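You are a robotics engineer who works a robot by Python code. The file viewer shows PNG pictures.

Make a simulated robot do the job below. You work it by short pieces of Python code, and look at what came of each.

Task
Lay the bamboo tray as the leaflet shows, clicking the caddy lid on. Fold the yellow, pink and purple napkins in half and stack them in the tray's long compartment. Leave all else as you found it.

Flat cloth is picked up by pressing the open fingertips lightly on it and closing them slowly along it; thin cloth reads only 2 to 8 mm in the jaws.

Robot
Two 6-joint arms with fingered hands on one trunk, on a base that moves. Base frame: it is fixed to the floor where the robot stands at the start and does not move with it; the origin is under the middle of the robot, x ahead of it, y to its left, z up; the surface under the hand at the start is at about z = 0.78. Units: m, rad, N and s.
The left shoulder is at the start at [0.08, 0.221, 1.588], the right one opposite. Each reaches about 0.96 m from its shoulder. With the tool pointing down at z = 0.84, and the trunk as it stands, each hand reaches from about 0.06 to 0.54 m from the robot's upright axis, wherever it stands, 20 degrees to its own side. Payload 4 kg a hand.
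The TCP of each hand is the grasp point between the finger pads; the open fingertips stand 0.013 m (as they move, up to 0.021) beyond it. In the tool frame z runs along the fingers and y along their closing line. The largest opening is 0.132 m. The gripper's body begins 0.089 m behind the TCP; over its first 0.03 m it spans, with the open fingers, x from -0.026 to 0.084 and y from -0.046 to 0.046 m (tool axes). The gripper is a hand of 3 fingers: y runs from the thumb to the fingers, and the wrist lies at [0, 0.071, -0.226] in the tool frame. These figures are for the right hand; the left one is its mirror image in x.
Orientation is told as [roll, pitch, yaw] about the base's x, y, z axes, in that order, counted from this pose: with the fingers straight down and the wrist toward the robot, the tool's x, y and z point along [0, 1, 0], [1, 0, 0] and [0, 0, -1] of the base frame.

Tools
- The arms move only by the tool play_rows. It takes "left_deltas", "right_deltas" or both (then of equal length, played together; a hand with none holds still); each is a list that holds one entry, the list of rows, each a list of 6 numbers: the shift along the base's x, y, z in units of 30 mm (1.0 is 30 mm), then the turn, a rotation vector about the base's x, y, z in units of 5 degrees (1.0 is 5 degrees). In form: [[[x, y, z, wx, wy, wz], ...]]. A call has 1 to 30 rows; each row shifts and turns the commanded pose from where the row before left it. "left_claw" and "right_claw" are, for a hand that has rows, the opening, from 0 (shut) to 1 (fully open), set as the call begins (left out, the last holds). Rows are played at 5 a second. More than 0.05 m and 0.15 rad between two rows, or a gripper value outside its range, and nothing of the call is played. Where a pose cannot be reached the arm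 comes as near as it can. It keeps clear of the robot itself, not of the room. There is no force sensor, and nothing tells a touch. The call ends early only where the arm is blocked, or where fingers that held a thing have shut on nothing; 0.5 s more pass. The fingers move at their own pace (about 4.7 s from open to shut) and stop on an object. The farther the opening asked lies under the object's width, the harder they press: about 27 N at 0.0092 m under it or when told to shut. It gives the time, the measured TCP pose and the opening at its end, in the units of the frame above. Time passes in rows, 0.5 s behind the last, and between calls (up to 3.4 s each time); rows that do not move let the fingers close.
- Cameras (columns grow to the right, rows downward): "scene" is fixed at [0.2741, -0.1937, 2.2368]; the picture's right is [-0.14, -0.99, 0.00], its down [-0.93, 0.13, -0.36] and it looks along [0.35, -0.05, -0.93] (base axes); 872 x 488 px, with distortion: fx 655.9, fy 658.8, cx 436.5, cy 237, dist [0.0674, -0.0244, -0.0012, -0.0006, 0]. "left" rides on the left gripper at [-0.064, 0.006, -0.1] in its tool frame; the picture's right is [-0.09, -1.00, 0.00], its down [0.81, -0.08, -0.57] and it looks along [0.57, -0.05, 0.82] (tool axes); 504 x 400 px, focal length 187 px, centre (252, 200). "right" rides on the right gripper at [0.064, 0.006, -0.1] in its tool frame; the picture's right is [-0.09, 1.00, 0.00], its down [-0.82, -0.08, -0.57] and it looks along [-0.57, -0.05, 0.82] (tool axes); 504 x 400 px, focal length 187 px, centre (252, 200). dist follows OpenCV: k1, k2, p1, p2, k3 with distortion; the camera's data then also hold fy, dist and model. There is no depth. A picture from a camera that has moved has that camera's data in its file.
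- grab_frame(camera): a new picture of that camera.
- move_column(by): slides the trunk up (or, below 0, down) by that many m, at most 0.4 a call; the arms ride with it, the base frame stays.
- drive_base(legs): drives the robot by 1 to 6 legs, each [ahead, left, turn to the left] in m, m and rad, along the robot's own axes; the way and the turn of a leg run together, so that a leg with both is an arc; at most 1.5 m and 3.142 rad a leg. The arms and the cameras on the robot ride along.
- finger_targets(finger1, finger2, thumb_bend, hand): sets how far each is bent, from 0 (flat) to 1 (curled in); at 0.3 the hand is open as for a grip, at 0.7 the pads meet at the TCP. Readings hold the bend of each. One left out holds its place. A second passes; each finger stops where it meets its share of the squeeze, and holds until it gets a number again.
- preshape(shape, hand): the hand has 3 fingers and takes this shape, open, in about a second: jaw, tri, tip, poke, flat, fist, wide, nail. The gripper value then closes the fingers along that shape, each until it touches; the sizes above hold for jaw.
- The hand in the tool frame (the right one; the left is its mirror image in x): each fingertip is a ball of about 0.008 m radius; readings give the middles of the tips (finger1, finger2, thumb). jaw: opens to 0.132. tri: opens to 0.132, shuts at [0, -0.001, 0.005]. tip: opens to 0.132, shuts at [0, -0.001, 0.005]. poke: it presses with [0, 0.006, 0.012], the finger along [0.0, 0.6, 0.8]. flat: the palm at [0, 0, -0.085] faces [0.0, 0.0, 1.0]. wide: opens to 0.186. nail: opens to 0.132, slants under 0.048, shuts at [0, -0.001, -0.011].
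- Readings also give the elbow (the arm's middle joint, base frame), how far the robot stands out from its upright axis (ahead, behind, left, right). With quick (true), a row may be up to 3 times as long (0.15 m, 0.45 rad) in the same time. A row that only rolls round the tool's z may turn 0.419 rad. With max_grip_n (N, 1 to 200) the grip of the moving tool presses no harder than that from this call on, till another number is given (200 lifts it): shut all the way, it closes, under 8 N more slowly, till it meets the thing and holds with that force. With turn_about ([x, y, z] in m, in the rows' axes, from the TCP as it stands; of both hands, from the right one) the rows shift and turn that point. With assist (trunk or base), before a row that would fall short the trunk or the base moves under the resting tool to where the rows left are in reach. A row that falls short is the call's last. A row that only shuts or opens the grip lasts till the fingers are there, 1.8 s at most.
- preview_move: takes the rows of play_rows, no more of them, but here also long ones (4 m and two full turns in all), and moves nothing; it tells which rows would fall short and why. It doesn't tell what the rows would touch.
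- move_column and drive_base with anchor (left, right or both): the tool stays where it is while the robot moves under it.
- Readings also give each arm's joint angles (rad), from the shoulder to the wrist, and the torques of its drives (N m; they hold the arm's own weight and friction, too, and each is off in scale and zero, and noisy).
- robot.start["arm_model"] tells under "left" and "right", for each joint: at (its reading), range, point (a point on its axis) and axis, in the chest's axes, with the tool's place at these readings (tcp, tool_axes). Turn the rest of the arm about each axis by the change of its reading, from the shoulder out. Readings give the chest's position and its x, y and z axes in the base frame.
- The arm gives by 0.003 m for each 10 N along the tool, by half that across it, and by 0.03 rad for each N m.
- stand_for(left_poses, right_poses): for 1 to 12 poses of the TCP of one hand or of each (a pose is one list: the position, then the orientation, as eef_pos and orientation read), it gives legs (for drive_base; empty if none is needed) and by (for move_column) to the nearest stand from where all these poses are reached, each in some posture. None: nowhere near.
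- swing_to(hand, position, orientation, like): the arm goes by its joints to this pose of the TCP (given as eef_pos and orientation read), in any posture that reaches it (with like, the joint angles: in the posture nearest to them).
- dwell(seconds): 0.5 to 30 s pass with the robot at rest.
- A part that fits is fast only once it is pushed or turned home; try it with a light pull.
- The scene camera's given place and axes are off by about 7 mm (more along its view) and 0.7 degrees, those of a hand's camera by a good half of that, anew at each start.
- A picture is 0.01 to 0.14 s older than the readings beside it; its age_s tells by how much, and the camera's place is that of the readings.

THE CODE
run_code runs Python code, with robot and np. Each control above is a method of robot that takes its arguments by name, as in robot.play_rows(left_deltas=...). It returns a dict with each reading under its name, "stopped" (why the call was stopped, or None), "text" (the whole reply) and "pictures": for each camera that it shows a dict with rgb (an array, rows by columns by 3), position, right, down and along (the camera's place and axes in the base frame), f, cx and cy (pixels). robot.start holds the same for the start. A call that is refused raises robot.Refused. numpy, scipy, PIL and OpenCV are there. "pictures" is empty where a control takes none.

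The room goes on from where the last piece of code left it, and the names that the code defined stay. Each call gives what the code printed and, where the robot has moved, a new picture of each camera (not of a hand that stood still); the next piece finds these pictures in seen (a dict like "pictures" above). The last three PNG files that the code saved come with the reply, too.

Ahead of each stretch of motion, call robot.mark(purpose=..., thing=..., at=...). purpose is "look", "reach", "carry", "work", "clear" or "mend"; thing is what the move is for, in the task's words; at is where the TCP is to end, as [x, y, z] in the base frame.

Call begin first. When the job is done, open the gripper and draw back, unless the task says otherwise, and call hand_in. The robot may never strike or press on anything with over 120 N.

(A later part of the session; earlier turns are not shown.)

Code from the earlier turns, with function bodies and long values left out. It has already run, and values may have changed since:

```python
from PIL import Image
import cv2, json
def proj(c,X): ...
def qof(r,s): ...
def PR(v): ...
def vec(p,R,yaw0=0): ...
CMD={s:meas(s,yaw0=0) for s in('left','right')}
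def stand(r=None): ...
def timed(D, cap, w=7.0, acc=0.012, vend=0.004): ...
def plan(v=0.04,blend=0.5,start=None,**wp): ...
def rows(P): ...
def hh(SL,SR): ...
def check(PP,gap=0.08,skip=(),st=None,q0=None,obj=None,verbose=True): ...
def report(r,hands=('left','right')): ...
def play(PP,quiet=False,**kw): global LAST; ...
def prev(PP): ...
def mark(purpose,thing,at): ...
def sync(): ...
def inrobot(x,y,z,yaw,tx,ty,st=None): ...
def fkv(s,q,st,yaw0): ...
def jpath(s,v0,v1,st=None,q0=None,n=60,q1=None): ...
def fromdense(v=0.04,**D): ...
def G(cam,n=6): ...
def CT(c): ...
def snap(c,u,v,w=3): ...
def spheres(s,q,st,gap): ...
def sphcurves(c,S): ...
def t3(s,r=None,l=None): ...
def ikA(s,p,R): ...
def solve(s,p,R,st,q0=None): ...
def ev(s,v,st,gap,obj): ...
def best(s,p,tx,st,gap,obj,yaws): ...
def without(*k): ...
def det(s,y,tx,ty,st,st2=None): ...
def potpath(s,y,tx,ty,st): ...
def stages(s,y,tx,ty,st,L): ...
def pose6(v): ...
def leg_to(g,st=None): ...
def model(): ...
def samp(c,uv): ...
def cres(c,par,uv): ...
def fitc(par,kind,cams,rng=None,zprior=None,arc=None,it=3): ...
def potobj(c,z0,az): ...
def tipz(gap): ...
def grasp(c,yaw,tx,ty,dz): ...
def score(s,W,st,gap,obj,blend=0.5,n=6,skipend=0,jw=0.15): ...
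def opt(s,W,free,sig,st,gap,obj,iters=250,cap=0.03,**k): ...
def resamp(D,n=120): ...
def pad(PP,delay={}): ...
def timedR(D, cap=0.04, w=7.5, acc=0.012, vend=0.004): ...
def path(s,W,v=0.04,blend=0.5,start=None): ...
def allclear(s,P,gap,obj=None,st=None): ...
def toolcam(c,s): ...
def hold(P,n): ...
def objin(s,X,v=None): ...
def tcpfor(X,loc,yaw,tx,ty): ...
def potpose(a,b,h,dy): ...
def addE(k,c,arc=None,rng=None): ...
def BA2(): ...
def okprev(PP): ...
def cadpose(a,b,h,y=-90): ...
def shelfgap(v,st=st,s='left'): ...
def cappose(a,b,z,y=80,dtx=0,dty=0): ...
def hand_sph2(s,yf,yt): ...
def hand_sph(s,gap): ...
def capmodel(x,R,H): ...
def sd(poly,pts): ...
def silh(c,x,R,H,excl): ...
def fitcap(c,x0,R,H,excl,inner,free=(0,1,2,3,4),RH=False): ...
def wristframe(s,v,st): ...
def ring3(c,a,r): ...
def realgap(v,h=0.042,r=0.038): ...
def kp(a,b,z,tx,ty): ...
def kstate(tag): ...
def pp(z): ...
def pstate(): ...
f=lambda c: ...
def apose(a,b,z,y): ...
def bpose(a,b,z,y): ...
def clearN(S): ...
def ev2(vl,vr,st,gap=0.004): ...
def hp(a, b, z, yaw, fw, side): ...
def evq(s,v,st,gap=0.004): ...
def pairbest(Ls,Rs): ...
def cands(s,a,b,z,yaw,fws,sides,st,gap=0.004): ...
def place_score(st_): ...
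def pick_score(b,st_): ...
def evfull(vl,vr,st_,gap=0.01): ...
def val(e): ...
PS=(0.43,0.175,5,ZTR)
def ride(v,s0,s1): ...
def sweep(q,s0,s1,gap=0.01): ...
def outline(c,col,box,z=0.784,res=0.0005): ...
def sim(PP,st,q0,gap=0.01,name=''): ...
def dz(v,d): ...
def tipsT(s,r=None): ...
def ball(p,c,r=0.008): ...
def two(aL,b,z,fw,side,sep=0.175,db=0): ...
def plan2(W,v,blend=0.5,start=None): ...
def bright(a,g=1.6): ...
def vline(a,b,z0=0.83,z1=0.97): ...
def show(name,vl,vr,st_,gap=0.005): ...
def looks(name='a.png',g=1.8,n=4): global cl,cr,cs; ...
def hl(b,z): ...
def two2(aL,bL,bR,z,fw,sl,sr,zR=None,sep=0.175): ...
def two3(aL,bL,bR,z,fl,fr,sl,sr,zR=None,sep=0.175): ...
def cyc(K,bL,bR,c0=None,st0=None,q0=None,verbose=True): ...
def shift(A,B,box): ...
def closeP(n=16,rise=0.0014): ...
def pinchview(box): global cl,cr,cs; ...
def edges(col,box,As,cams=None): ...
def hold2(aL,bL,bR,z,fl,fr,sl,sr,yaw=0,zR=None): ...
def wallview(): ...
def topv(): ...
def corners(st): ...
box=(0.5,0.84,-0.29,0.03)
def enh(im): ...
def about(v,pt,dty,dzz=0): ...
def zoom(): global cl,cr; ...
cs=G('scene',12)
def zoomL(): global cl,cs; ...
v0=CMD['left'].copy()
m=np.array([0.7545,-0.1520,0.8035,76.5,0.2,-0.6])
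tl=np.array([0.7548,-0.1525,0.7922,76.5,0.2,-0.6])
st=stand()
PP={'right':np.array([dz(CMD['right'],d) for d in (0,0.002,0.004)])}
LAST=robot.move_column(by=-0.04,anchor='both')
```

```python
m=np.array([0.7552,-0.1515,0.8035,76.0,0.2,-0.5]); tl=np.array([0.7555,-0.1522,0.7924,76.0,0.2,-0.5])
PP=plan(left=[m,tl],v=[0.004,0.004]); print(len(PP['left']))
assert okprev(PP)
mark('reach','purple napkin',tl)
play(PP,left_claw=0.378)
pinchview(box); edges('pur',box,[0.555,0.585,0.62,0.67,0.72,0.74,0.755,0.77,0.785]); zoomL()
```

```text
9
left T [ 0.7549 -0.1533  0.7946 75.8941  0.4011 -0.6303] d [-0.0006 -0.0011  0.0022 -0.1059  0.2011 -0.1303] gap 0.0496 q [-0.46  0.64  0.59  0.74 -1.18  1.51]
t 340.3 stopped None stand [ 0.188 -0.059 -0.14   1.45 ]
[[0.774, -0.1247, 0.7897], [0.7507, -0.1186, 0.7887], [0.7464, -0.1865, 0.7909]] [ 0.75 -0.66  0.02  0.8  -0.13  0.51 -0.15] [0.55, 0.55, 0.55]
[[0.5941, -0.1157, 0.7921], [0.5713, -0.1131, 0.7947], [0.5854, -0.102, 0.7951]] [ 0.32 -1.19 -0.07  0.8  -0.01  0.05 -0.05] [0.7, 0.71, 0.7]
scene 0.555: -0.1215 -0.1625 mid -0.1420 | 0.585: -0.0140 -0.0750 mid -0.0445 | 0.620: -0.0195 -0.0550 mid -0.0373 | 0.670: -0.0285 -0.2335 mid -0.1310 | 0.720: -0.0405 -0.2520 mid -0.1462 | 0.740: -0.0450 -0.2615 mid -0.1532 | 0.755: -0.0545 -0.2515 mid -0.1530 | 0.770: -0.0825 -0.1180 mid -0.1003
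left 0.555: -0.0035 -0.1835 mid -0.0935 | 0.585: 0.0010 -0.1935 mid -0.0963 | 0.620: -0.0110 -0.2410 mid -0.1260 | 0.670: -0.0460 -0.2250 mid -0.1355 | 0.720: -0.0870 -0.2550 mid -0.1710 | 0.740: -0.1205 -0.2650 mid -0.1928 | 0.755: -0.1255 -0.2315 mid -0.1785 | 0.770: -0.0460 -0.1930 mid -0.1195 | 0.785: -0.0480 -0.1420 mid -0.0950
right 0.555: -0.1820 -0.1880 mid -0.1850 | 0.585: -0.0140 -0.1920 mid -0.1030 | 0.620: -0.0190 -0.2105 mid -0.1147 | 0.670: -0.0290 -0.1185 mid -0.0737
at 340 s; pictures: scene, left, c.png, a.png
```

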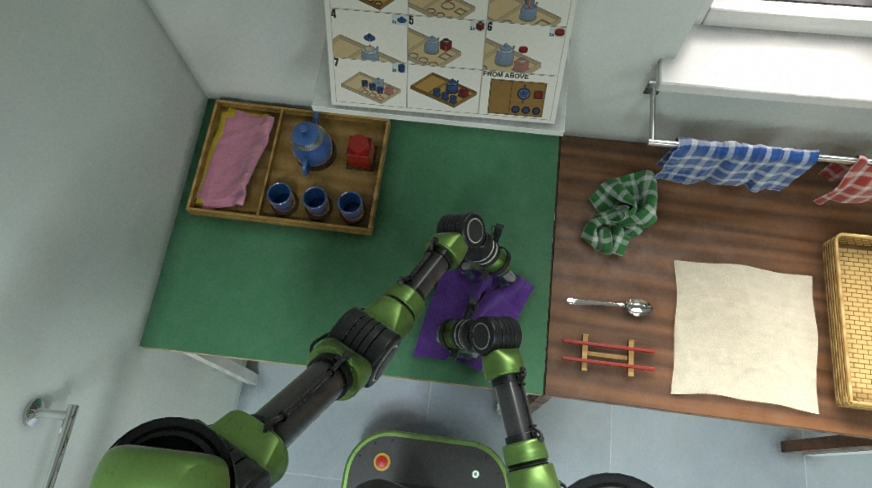

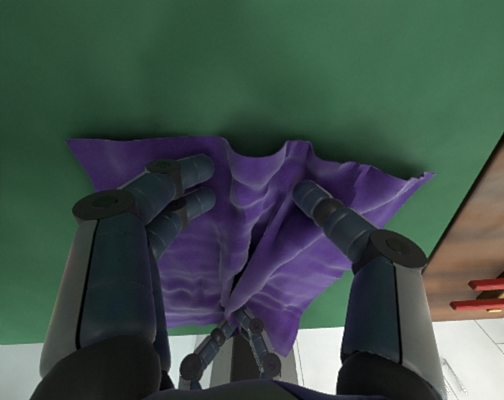

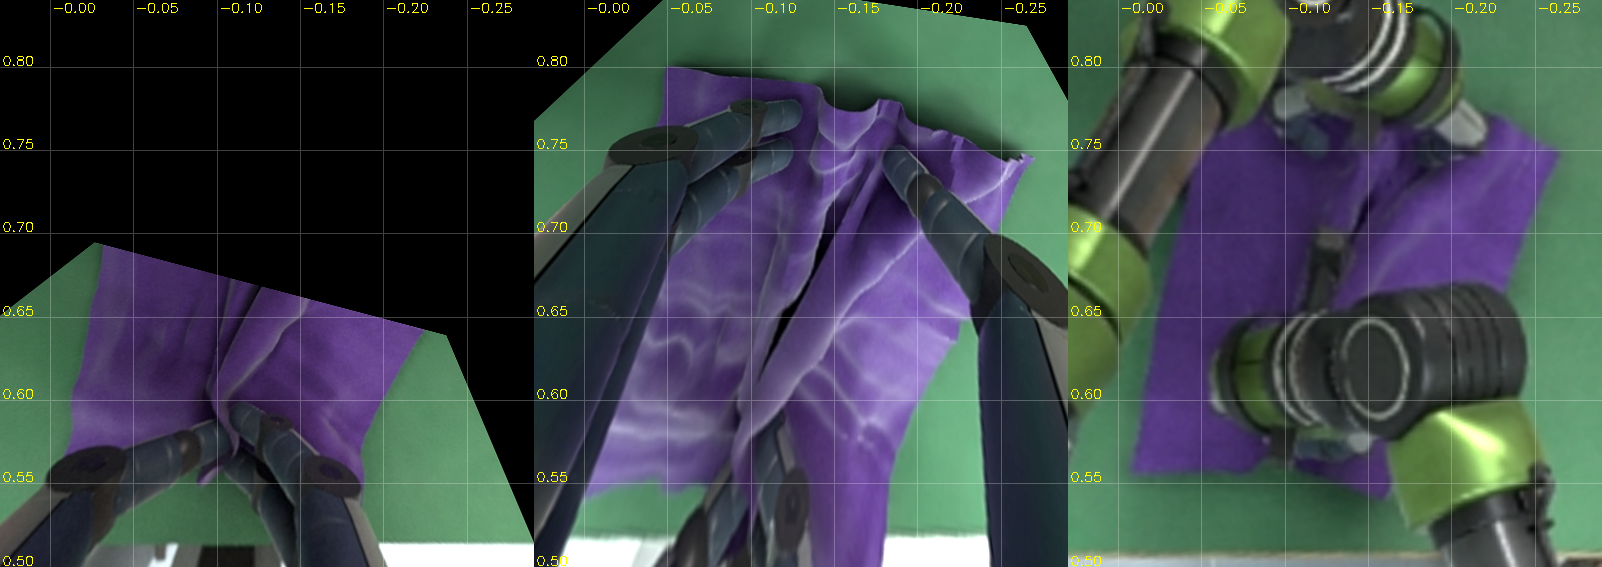

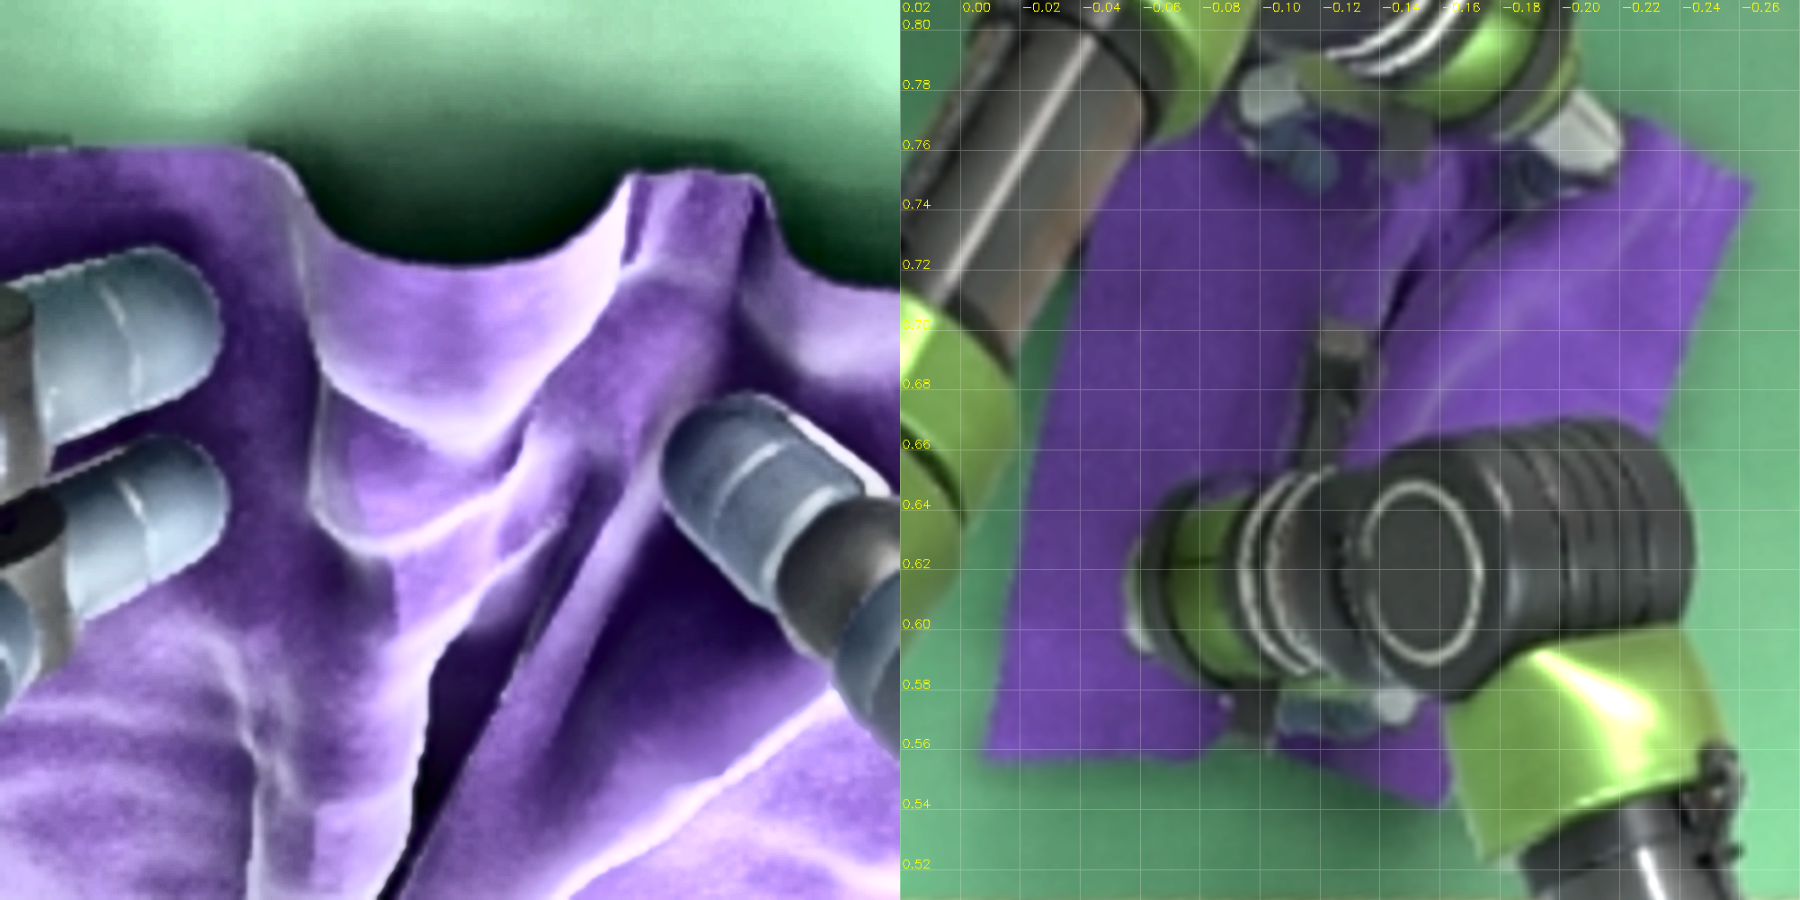

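```python
mark('work','purple napkin',CMD['left'])
zz=np.interp(np.arange(13),[0,1,6,10,12],[0,0,0.0004,0.0009,0.001])+np.arange(13)*2e-6
PP={'left':np.array([dz(CMD['left'],d) for d in zz])}
play(PP,left_claw=0,max_grip_n=12)
pinchview(box); edges('pur',box,[0.555,0.585,0.62,0.67,0.72,0.74,0.755,0.77,0.785]); zoomL()
```

```text
left T [ 0.7551 -0.153   0.7936 76.0089  0.4011 -0.6876] d [-0.0004 -0.0008  0.0002  0.0089  0.2011 -0.1876] gap 0.0052 q [-0.46  0.64  0.59  0.74 -1.18  1.51]
t 346.0 stopped None stand [ 0.189 -0.059 -0.14   1.45 ]
[[0.7668, -0.1554, 0.7912], [0.7424, -0.1529, 0.7906], [0.7515, -0.1667, 0.7913]] [ 1.04 -0.07  0.    0.53 -0.05  0.19 -0.08] [0.74, 0.74, 0.65]
[[0.5941, -0.116, 0.7919], [0.5713, -0.1134, 0.7945], [0.5853, -0.1023, 0.7949]] [-0.54 -1.2  -0.31 -0.19 -0.18 -0.01  0.02] [0.7, 0.71, 0.7]
scene 0.555: -0.1210 -0.1630 mid -0.1420 | 0.585: -0.0130 -0.0740 mid -0.0435 | 0.620: -0.0225 -0.0555 mid -0.0390 | 0.670: -0.0375 -0.2340 mid -0.1358 | 0.720: -0.0560 -0.2510 mid -0.1535 | 0.740: -0.0635 -0.2585 mid -0.1610 | 0.755: -0.0680 -0.2385 mid -0.1532 | 0.770: -0.0825 -0.1115 mid -0.0970 | 0.785: -0.0910 -0.1105 mid -0.1008
left 0.555: -0.0470 -0.2295 mid -0.1383 | 0.585: -0.0230 -0.1935 mid -0.1082 | 0.620: -0.0695 -0.2225 mid -0.1460 | 0.670: -0.0925 -0.2110 mid -0.1517 | 0.720: -0.1395 -0.2565 mid -0.1980 | 0.740: -0.0625 -0.2500 mid -0.1562 | 0.755: -0.0635 -0.1885 mid -0.1260 | 0.770: -0.0695 -0.1865 mid -0.1280 | 0.785: -0.0745 -0.1430 mid -0.1088
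right 0.555: -0.0915 -0.1875 mid -0.1395 | 0.585: -0.0130 -0.1920 mid -0.1025 | 0.620: -0.0220 -0.2110 mid -0.1165 | 0.670: -0.0375 -0.1175 mid -0.0775
at 346 s; pictures: scene, left, c.png, a.png
```

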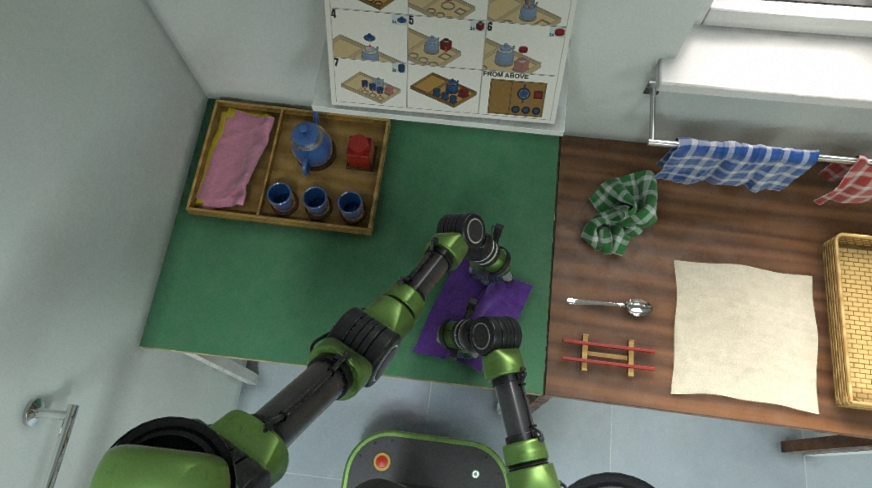

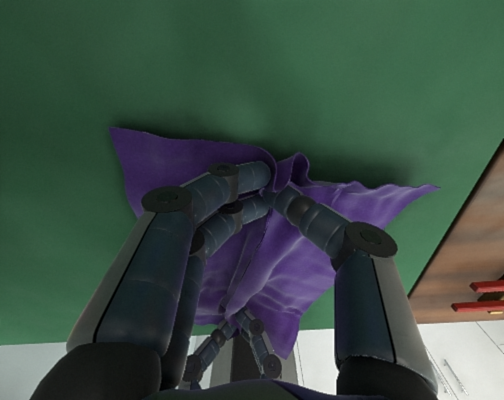

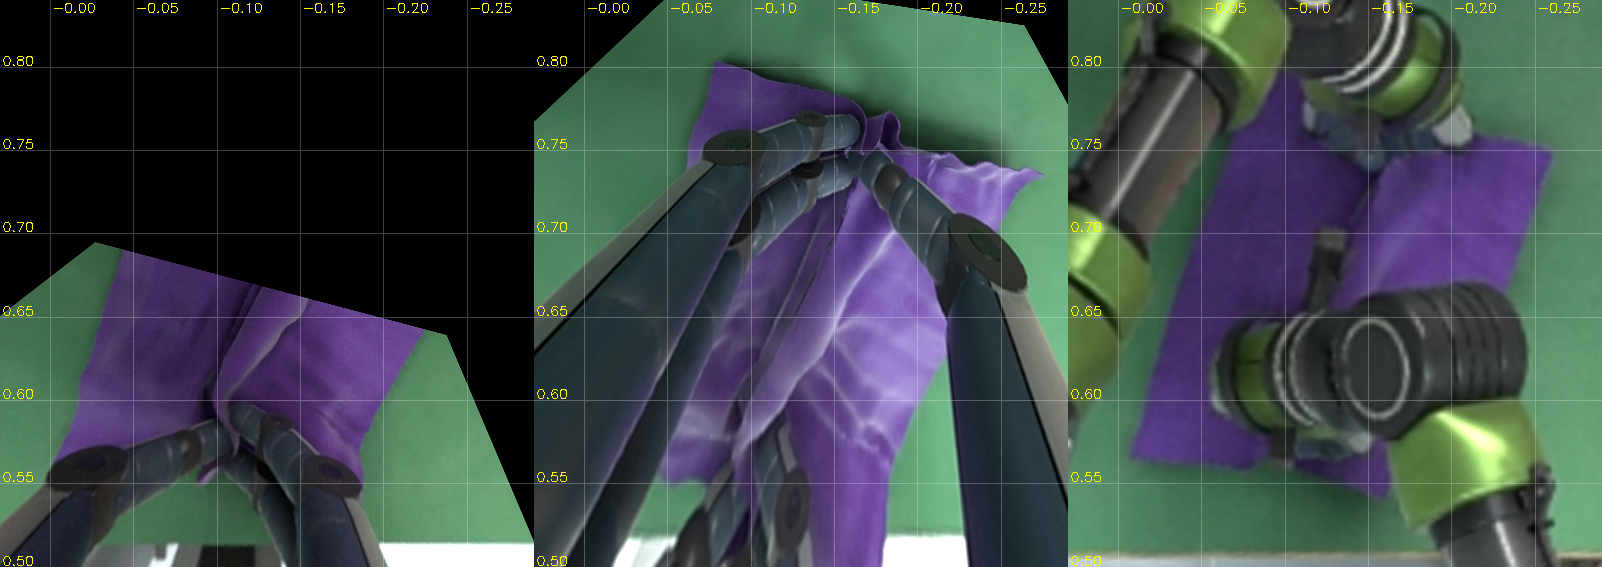

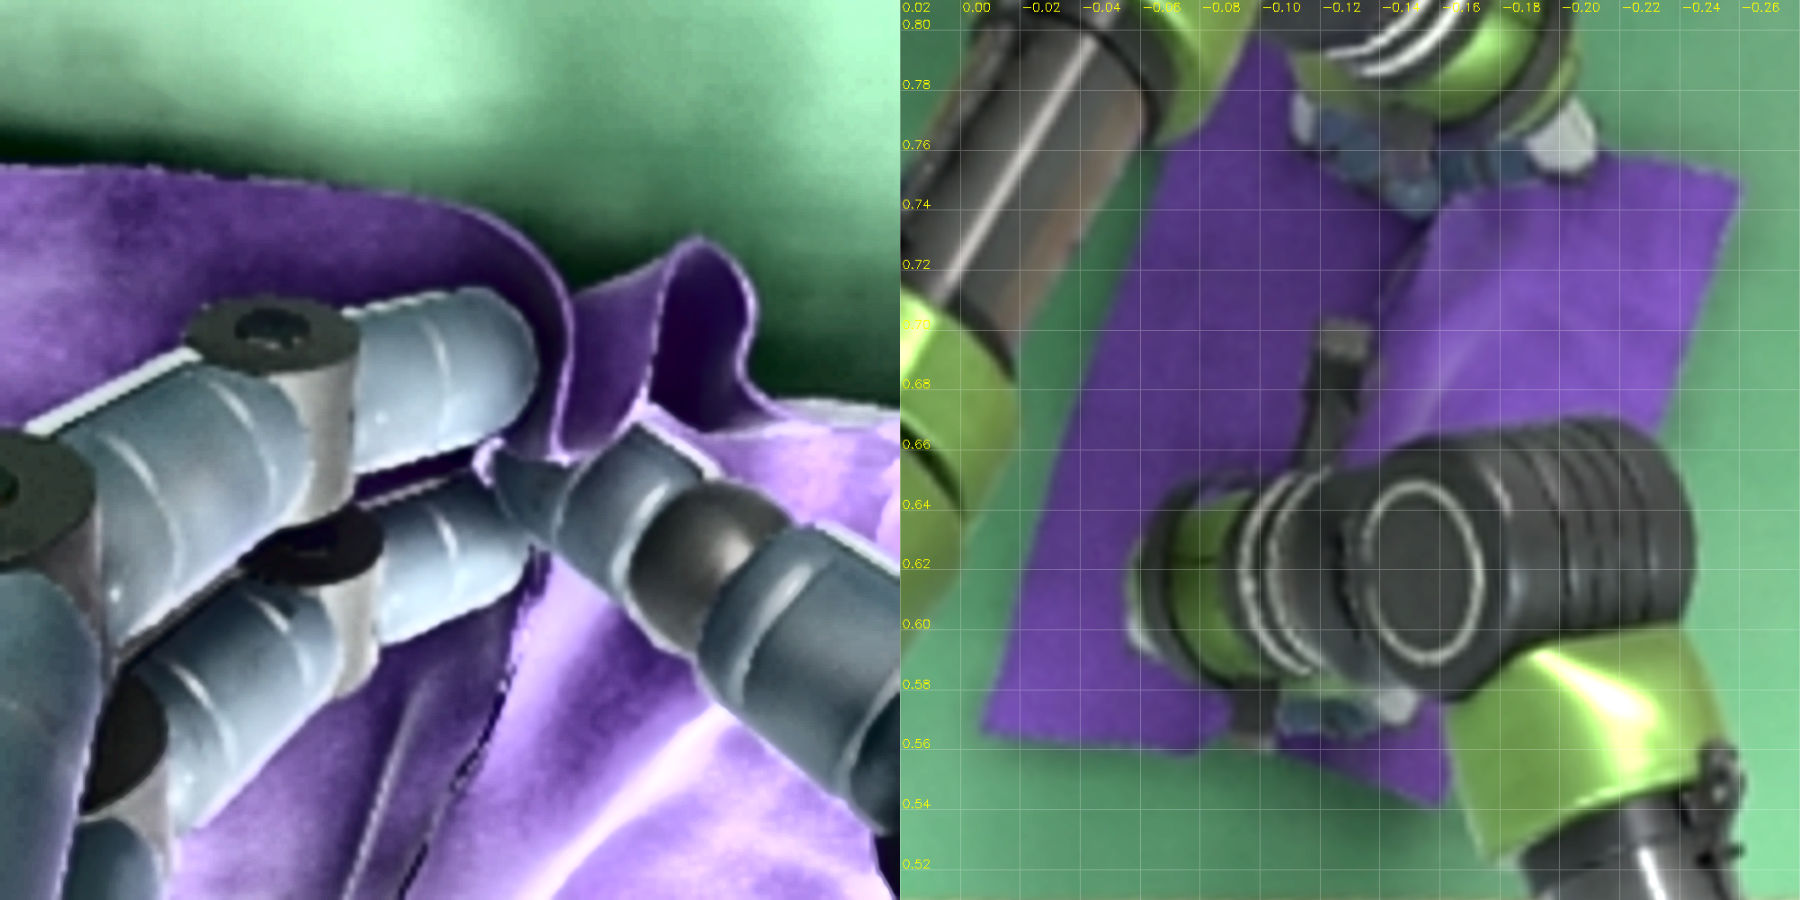

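```python
mark('carry','purple napkin',dz(CMD['left'],0.04))
for s in ('left','right'):
    LAST=robot.finger_targets(finger1=0.725,finger2=0.725,thumb_bend=0.725,hand=s)
print(LAST['left_bend'],LAST['right_bend'],LAST['left_finger_gap'],LAST['right_finger_gap'])
LAST=robot.move_column(by=0.04)
for s in CMD: CMD[s][2]+=0.04
report(LAST); looks(g=2.0); zoomL(); Image.open('a.png').save('b.png'); looks(g=2.0)
```

```text
[0.71, 0.72, 0.71] [0.71, 0.71, 0.72] 0.0032 0.0028
left T [ 0.756  -0.1533  0.8334 76.0089  0.4011 -0.6876] d [ 0.0005 -0.0011 -0.      0.0089  0.2011 -0.1876] gap 0.0024 q [-0.46  0.64  0.59  0.74 -1.18  1.52]
right T [  0.5845  -0.1075   0.838  -99.6051   0.      -0.4011] d [ 0.0003 -0.0005 -0.0001 -0.1051  0.     -0.0011] gap 0.0028 q [-0.33 -0.15  1.69  0.63 -1.24  1.95]
t 349.0 stopped None stand [ 0.189 -0.059 -0.14   1.489]
at 349 s; pictures: scene, right, left, b.png, a.png
```

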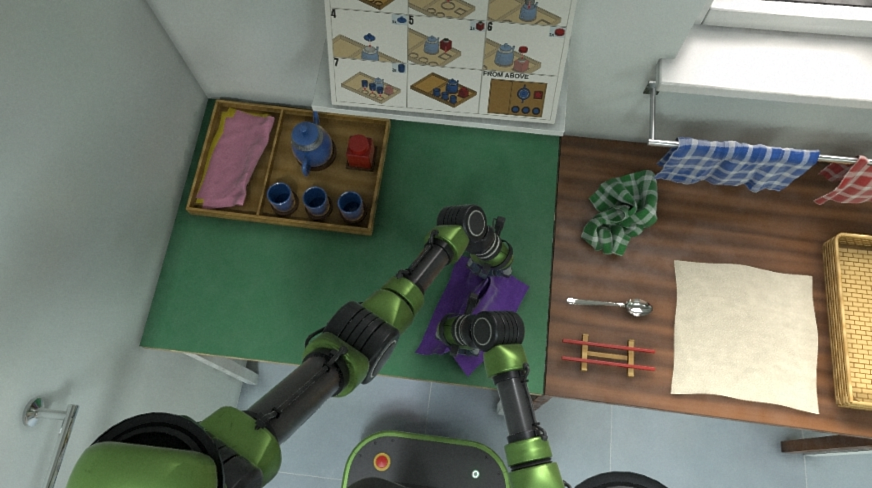

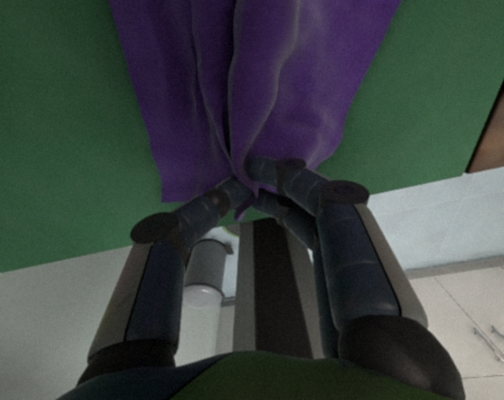

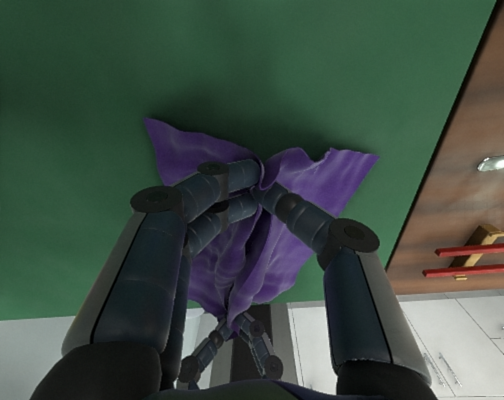

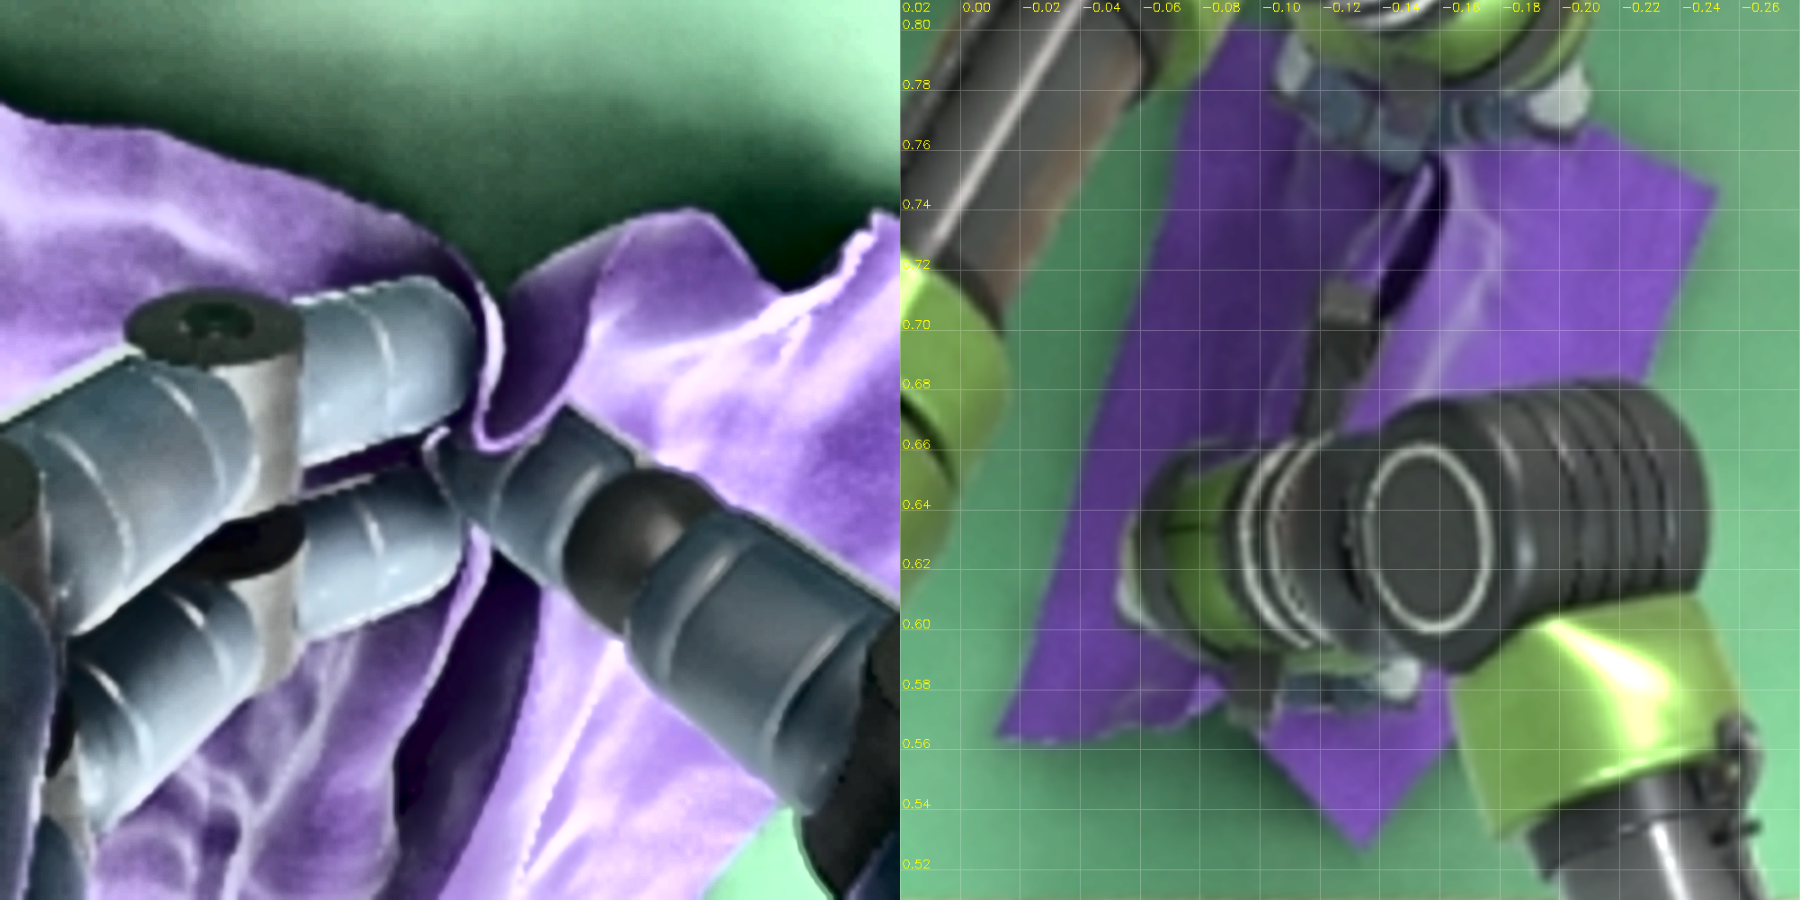

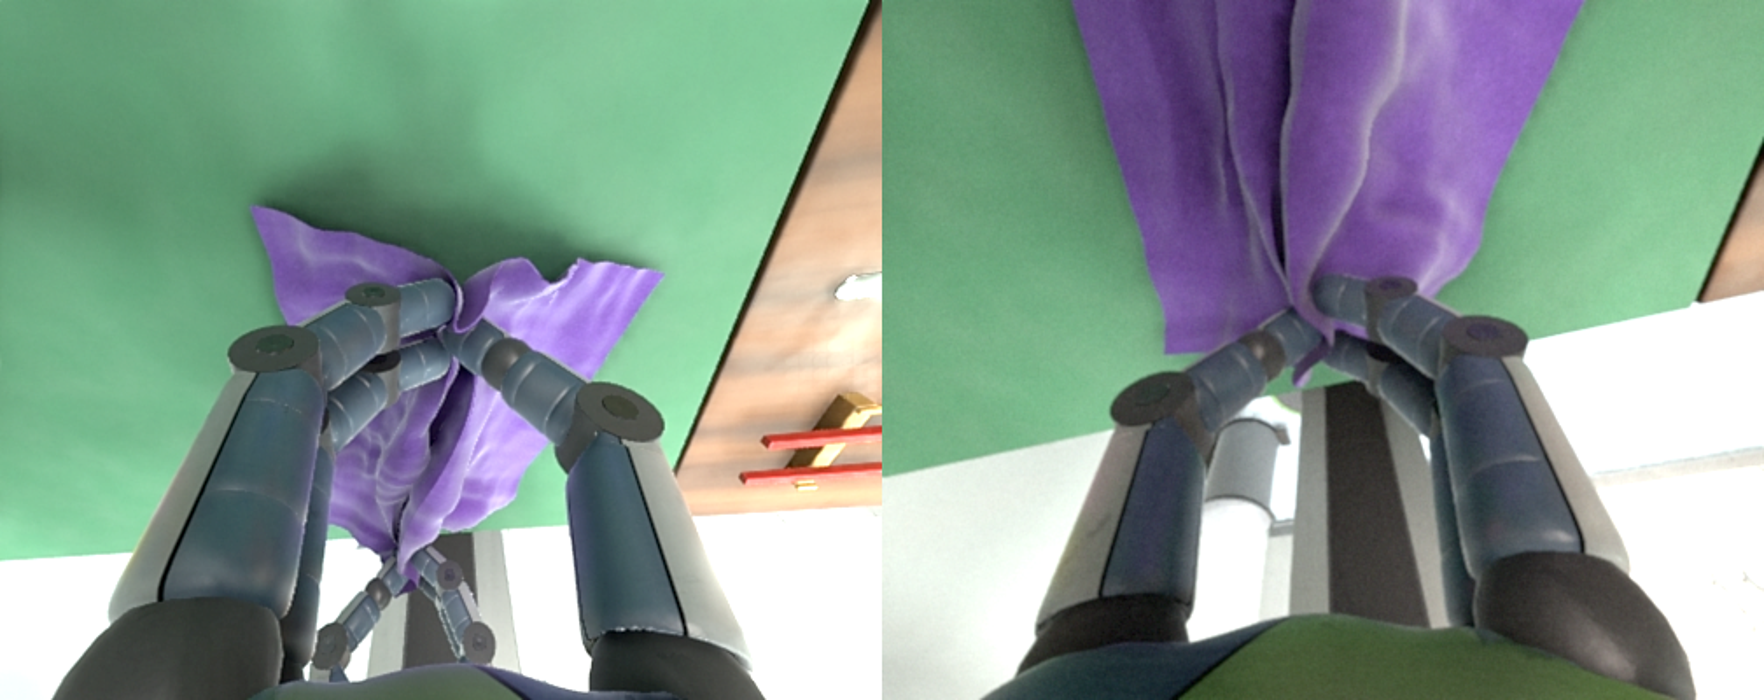

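```python
SEP=0.177
st=stand(); q0={s:qof(LAST,s) for s in CMD}
fin=[ride(v,PS,st) for v in hold2(0.985,0.495,0.495,0.94,12,15,36,35)]; print(np.round(fin,3))
w1=(dz(CMD['left'],0.06)+np.array([0.002,0.012,0,2,0,0]),dz(CMD['right'],0.056)+np.array([0,0.003,0,1,0,0]))
d=np.linalg.norm(w1[0][:2]-w1[1][:2]); print(d)
w2=hold2(0.768,-0.03,-0.005,0.932,5,6,14,13,yaw=-7)
PP=plan2([w1,w2,tuple(fin)],[0.018,0.03,0.035])
print('sep',np.linalg.norm(PP['left'][:,:3]-PP['right'][:,:3],axis=1).round(4))
q=sim(PP,st,q0,0.005)
mid=(0.21,0.13,3,1.49)
print(sweep(q,st,mid,0.005),sweep(q,mid,PS,0.005))
print(okprev(PP))
```

```text
[[  0.77    0.21    0.939  84.86  -12.    -36.   ]
 [  0.594   0.226   0.939 -95.14   15.     35.   ]]
0.17704047559809583
sep [0.1772 0.1772 0.1771 0.177  0.177  0.1769 0.1769 0.1769 0.1769 0.1769 0.1769 0.1769 0.1769 0.177  0.177  0.177  0.177 ]
 rows 16 l clr 0.094 table@0 jm 0.38 err 0.0001 dq 0.12 | r clr 0.099 table@0 jm 0.67 err 0.0001 dq 0.10 hh 0.017@16
(np.float64(0.07761767859994609), 'rail', 'left', np.float64(1.0)) (np.float64(0.07664257217553089), 'rail', 'left', np.float64(0.17))
right hand would fall short: row 15, 16 (row 15: the arm would meet the other arm; short by 0.013 m and 0.017 rad; another posture of the arm reaches the last pose; with assist the robot looks for a place from which the rows are in reach)
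left fingertips at the last pose, as now bent (base frame): [[0.811, 0.008, 0.942], [0.79, 0.017, 0.937], [0.798, 0.003, 0.931]]
right fingertips at the last pose, as now bent (base frame): [[0.643, 0.06, 0.935], [0.622, 0.069, 0.929], [0.635, 0.075, 0.94]]
False
at 349 s; pictures: scene
```

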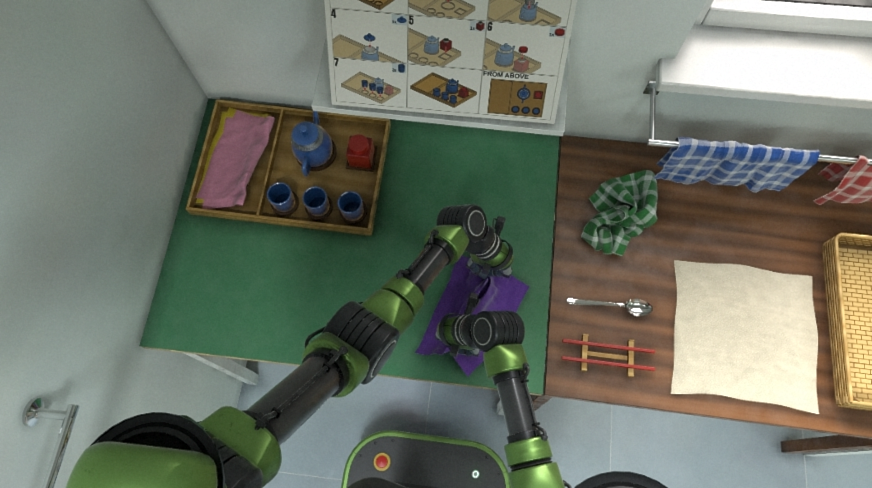

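```python
best=None
for a,b,fl,fr,sl,sr in [(1.0,0.495,12,15,36,35),(1.0,0.49,12,16,38,32),(0.995,0.48,12,17,38,31),(0.995,0.47,11,17,36,30)]:
    fin=[ride(v,PS,st) for v in hold2(a,b,b,0.94,fl,fr,sl,sr)]
    PP=plan2([w1,w2,tuple(fin)],[0.018,0.03,0.035]); q=sim(PP,st,q0,0.005)
    ok=okprev(PP); print((a,b,fl,fr,sl,sr),ok,np.round(fin[0],3))
```

```text
rows 16 l clr 0.094 table@0 jm 0.39 err 0.0001 dq 0.12 | r clr 0.099 table@0 jm 0.67 err 0.0001 dq 0.10 hh 0.019@16
(1.0, 0.495, 12, 15, 36, 35) True [  0.785   0.209   0.939  84.86  -12.    -36.   ]
 rows 16 l clr 0.094 table@0 jm 0.40 err 0.0001 dq 0.12 | r clr 0.099 table@0 jm 0.67 err 0.0001 dq 0.09 hh 0.009@16
right hand would fall short: row 13, 14, 15, 16 (row 13: the arm would meet the other arm; short by 0.006 m and 0.017 rad; the last pose is in reach with the trunk moved by 0.05 m; with assist the robot looks for a place from which the rows are in reach)
left fingertips at the last pose, as now bent (base frame): [[0.824, -0.002, 0.942], [0.802, 0.008, 0.938], [0.811, -0.007, 0.931]]
right fingertips at the last pose, as now bent (base frame): [[0.655, 0.05, 0.935], [0.634, 0.059, 0.929], [0.647, 0.065, 0.94]]
(1.0, 0.49, 12, 16, 38, 32) False [  0.785   0.204   0.939  84.86  -12.    -38.   ]
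 rows 16 l clr 0.094 table@0 jm 0.40 err 0.0001 dq 0.12 | r clr 0.099 table@0 jm 0.67 err 0.0001 dq 0.10 hh 0.008@16
right hand would fall short: row 13, 14, 15, 16 (row 13: the arm would meet the other arm; short by 0.008 m and 0.017 rad; the last pose is in reach with the trunk moved by 0.05 m; with assist the robot looks for a place from which the rows are in reach)
left fingertips at the last pose, as now bent (base frame): [[0.816, -0.01, 0.942], [0.794, 0.0, 0.938], [0.803, -0.014, 0.931]]
right fingertips at the last pose, as now bent (base frame): [[0.647, 0.042, 0.936], [0.626, 0.051, 0.929], [0.639, 0.057, 0.94]]
(0.995, 0.48, 12, 17, 38, 31) False [  0.779   0.194   0.939  84.86  -12.    -38.   ]
 rows 16 l clr 0.094 table@0 jm 0.39 err 0.0001 dq 0.12 | r clr 0.099 table@0 jm 0.67 err 0.0002 dq 0.09 hh 0.010@16
right hand would fall short: row 14, 15 (row 14: the arm would meet the other arm; short by 0.025 m and 0.052 rad; the last pose is in reach with the trunk moved by 0.05 m; with assist the robot looks for a place from which the rows are in reach)
left fingertips at the last pose, as now bent (base frame): [[0.812, -0.019, 0.942], [0.791, -0.01, 0.937], [0.799, -0.024, 0.931]]
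right fingertips at the last pose, as now bent (base frame): [[0.644, 0.032, 0.936], [0.623, 0.042, 0.929], [0.636, 0.048, 0.94]]
(0.995, 0.47, 11, 17, 36, 30) False [  0.778   0.184   0.939  84.86  -11.    -36.   ]
at 349 s; pictures: scene
```

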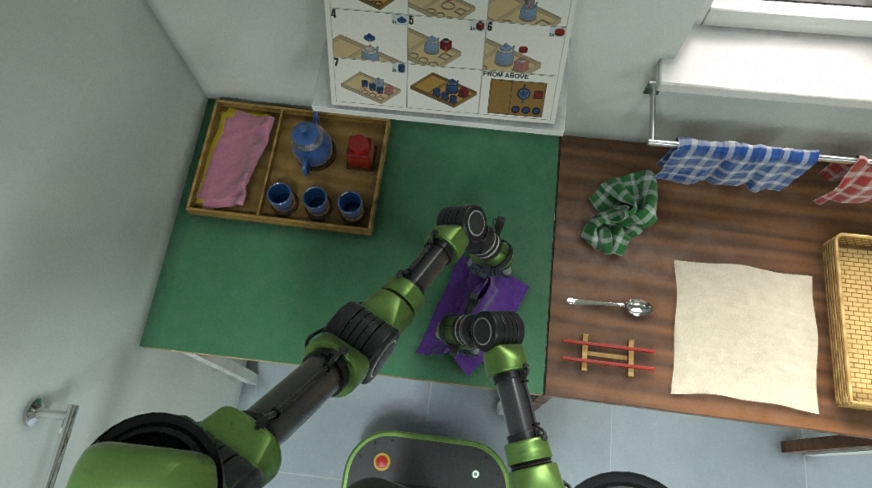

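```python
fin=[ride(v,PS,st) for v in hold2(1.0,0.495,0.495,0.945,12,15,35,35.5)]
PP=plan2([w1,w2,tuple(fin)],[0.016,0.026,0.03]); q=sim(PP,st,q0,0.005)
assert okprev(PP)
mark('carry','purple napkin',fin[0])
play(PP); looks(g=2.0)
Image.fromarray(bright(cs['rgb'][130:380,250:520],1.5)).resize((1080,1000),Image.BICUBIC).save('b.png')
```

```text
rows 18 l clr 0.094 table@0 jm 0.38 err 0.0001 dq 0.11 | r clr 0.099 table@0 jm 0.67 err 0.0001 dq 0.08 hh 0.020@18
left T [  0.786    0.2083   0.9438  84.6274 -11.8573 -35.0719] d [ 0.0006 -0.0003  0.     -0.233   0.1427 -0.0719] gap 0.0024 q [-0.04  0.23  1.55  0.1  -1.59  1.46]
right T [  0.6095   0.225    0.9434 -95.1697  14.9557  35.5975] d [ 0.0005  0.0006 -0.0004 -0.0301 -0.0443  0.0975] gap 0.0028 q [-0.86  0.12  1.44  1.12 -0.52  1.71]
t 353.2 stopped None stand [ 0.189 -0.058 -0.14   1.489]
at 354 s; pictures: scene, right, left, a.png, b.png
```

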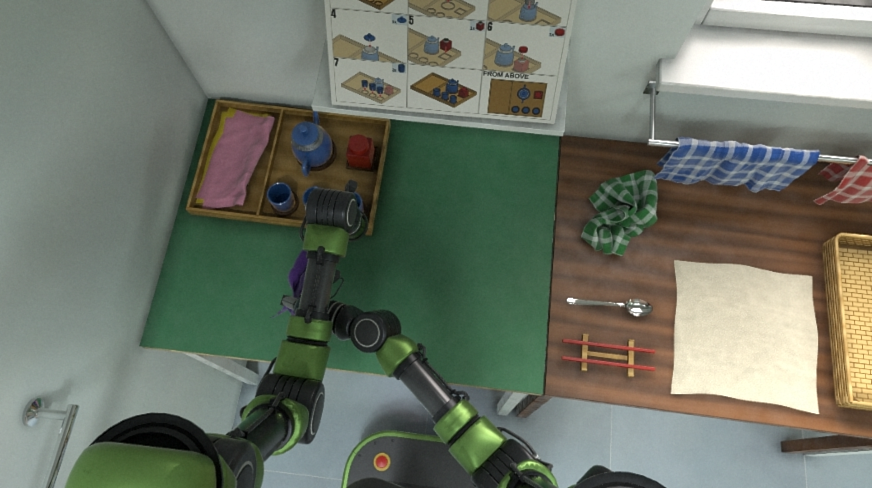

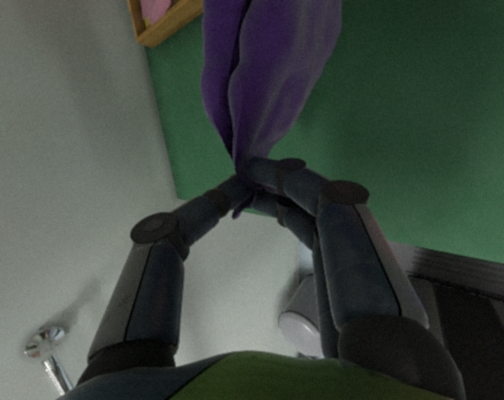

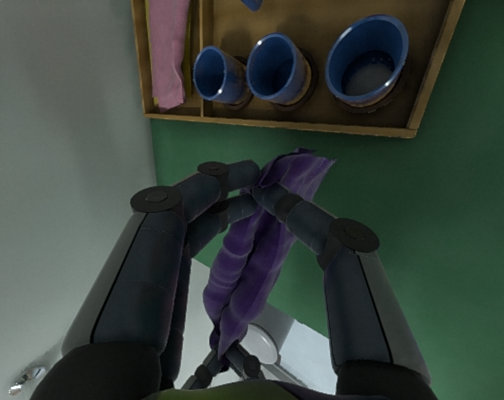

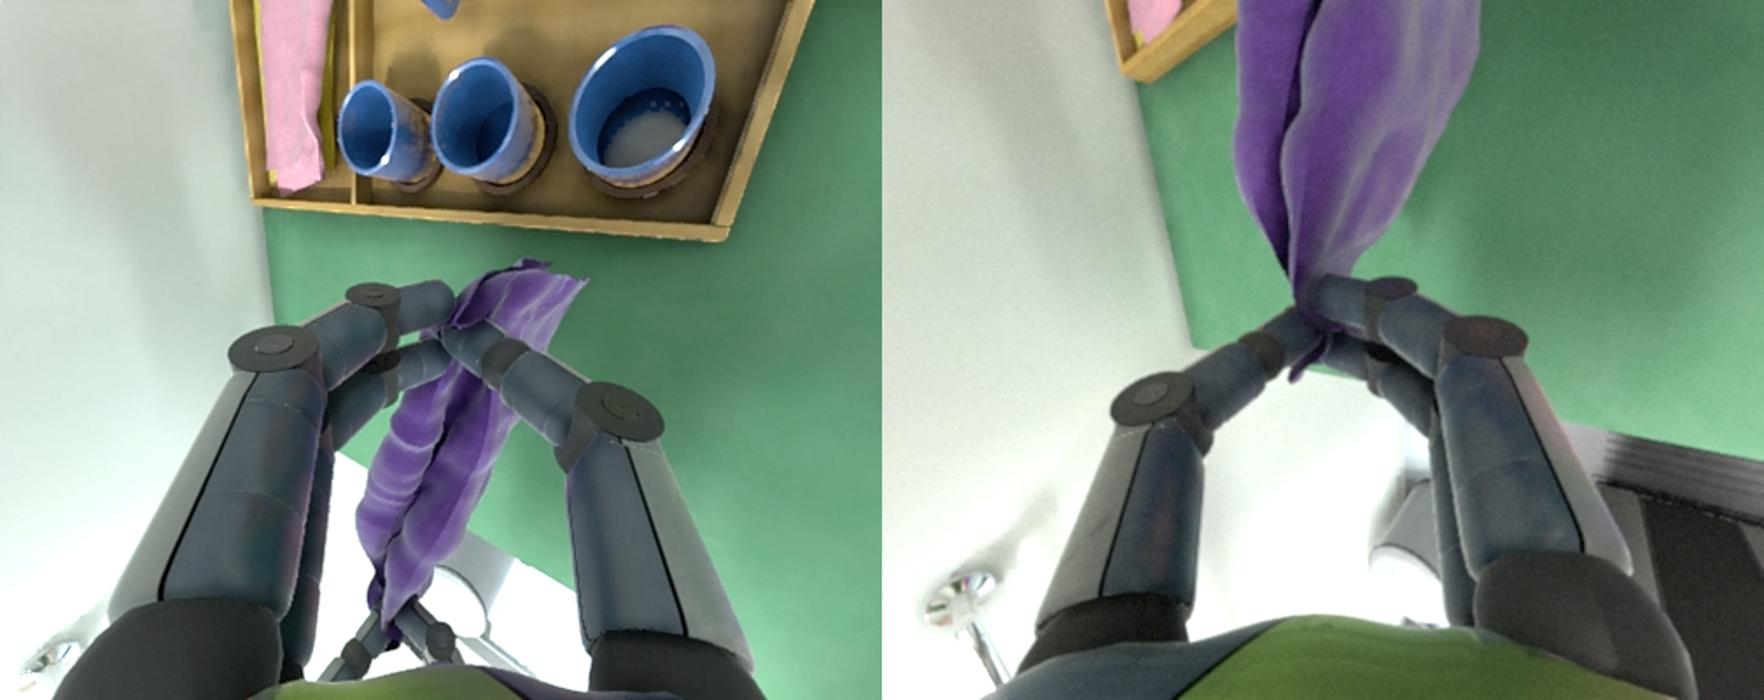

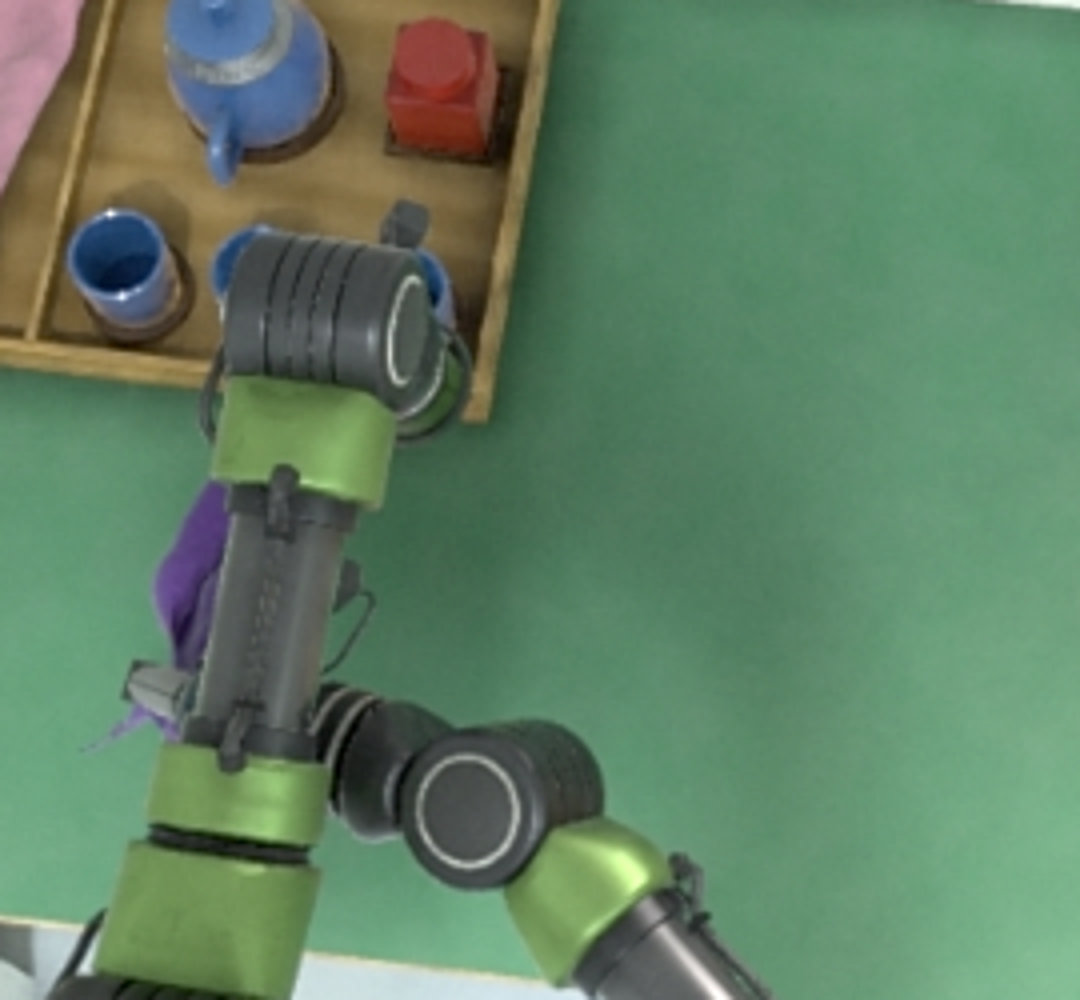

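```python
cl=G('left',16); cr=G('right',16)
cL=CT(cl); cR=CT(cr)
pL=tipsT('left').mean(0); pR=tipsT('right').mean(0)
line=np.array([pL+(pR-pL)*t for t in np.linspace(0,1,9)])
def zo(c,C,bx,k,g):
    im=np.array(Image.fromarray(bright(c['rgb'][bx[1]:bx[3],bx[0]:bx[2]],g)).resize(((bx[2]-bx[0])*k,(bx[3]-bx[1])*k),Image.BICUBIC)).copy()
    for dzz,col in ((0,(255,255,0)),(-0.02,(0,255,255)),(-0.09,(255,0,0))):
        for u,v in proj(C,line+[0,0,dzz]): cv2.circle(im,(int((u-bx[0]+.5)*k),int((v-bx[1]+.5)*k)),3,col,-1)
    return im
Image.fromarray(np.hstack([zo(cl,cL,(170,130,360,390),4,2.4),zo(cr,cR,(170,0,360,260),4,2.4)])).save('a.png')
```

```text
at 354 s; pictures: a.png
```

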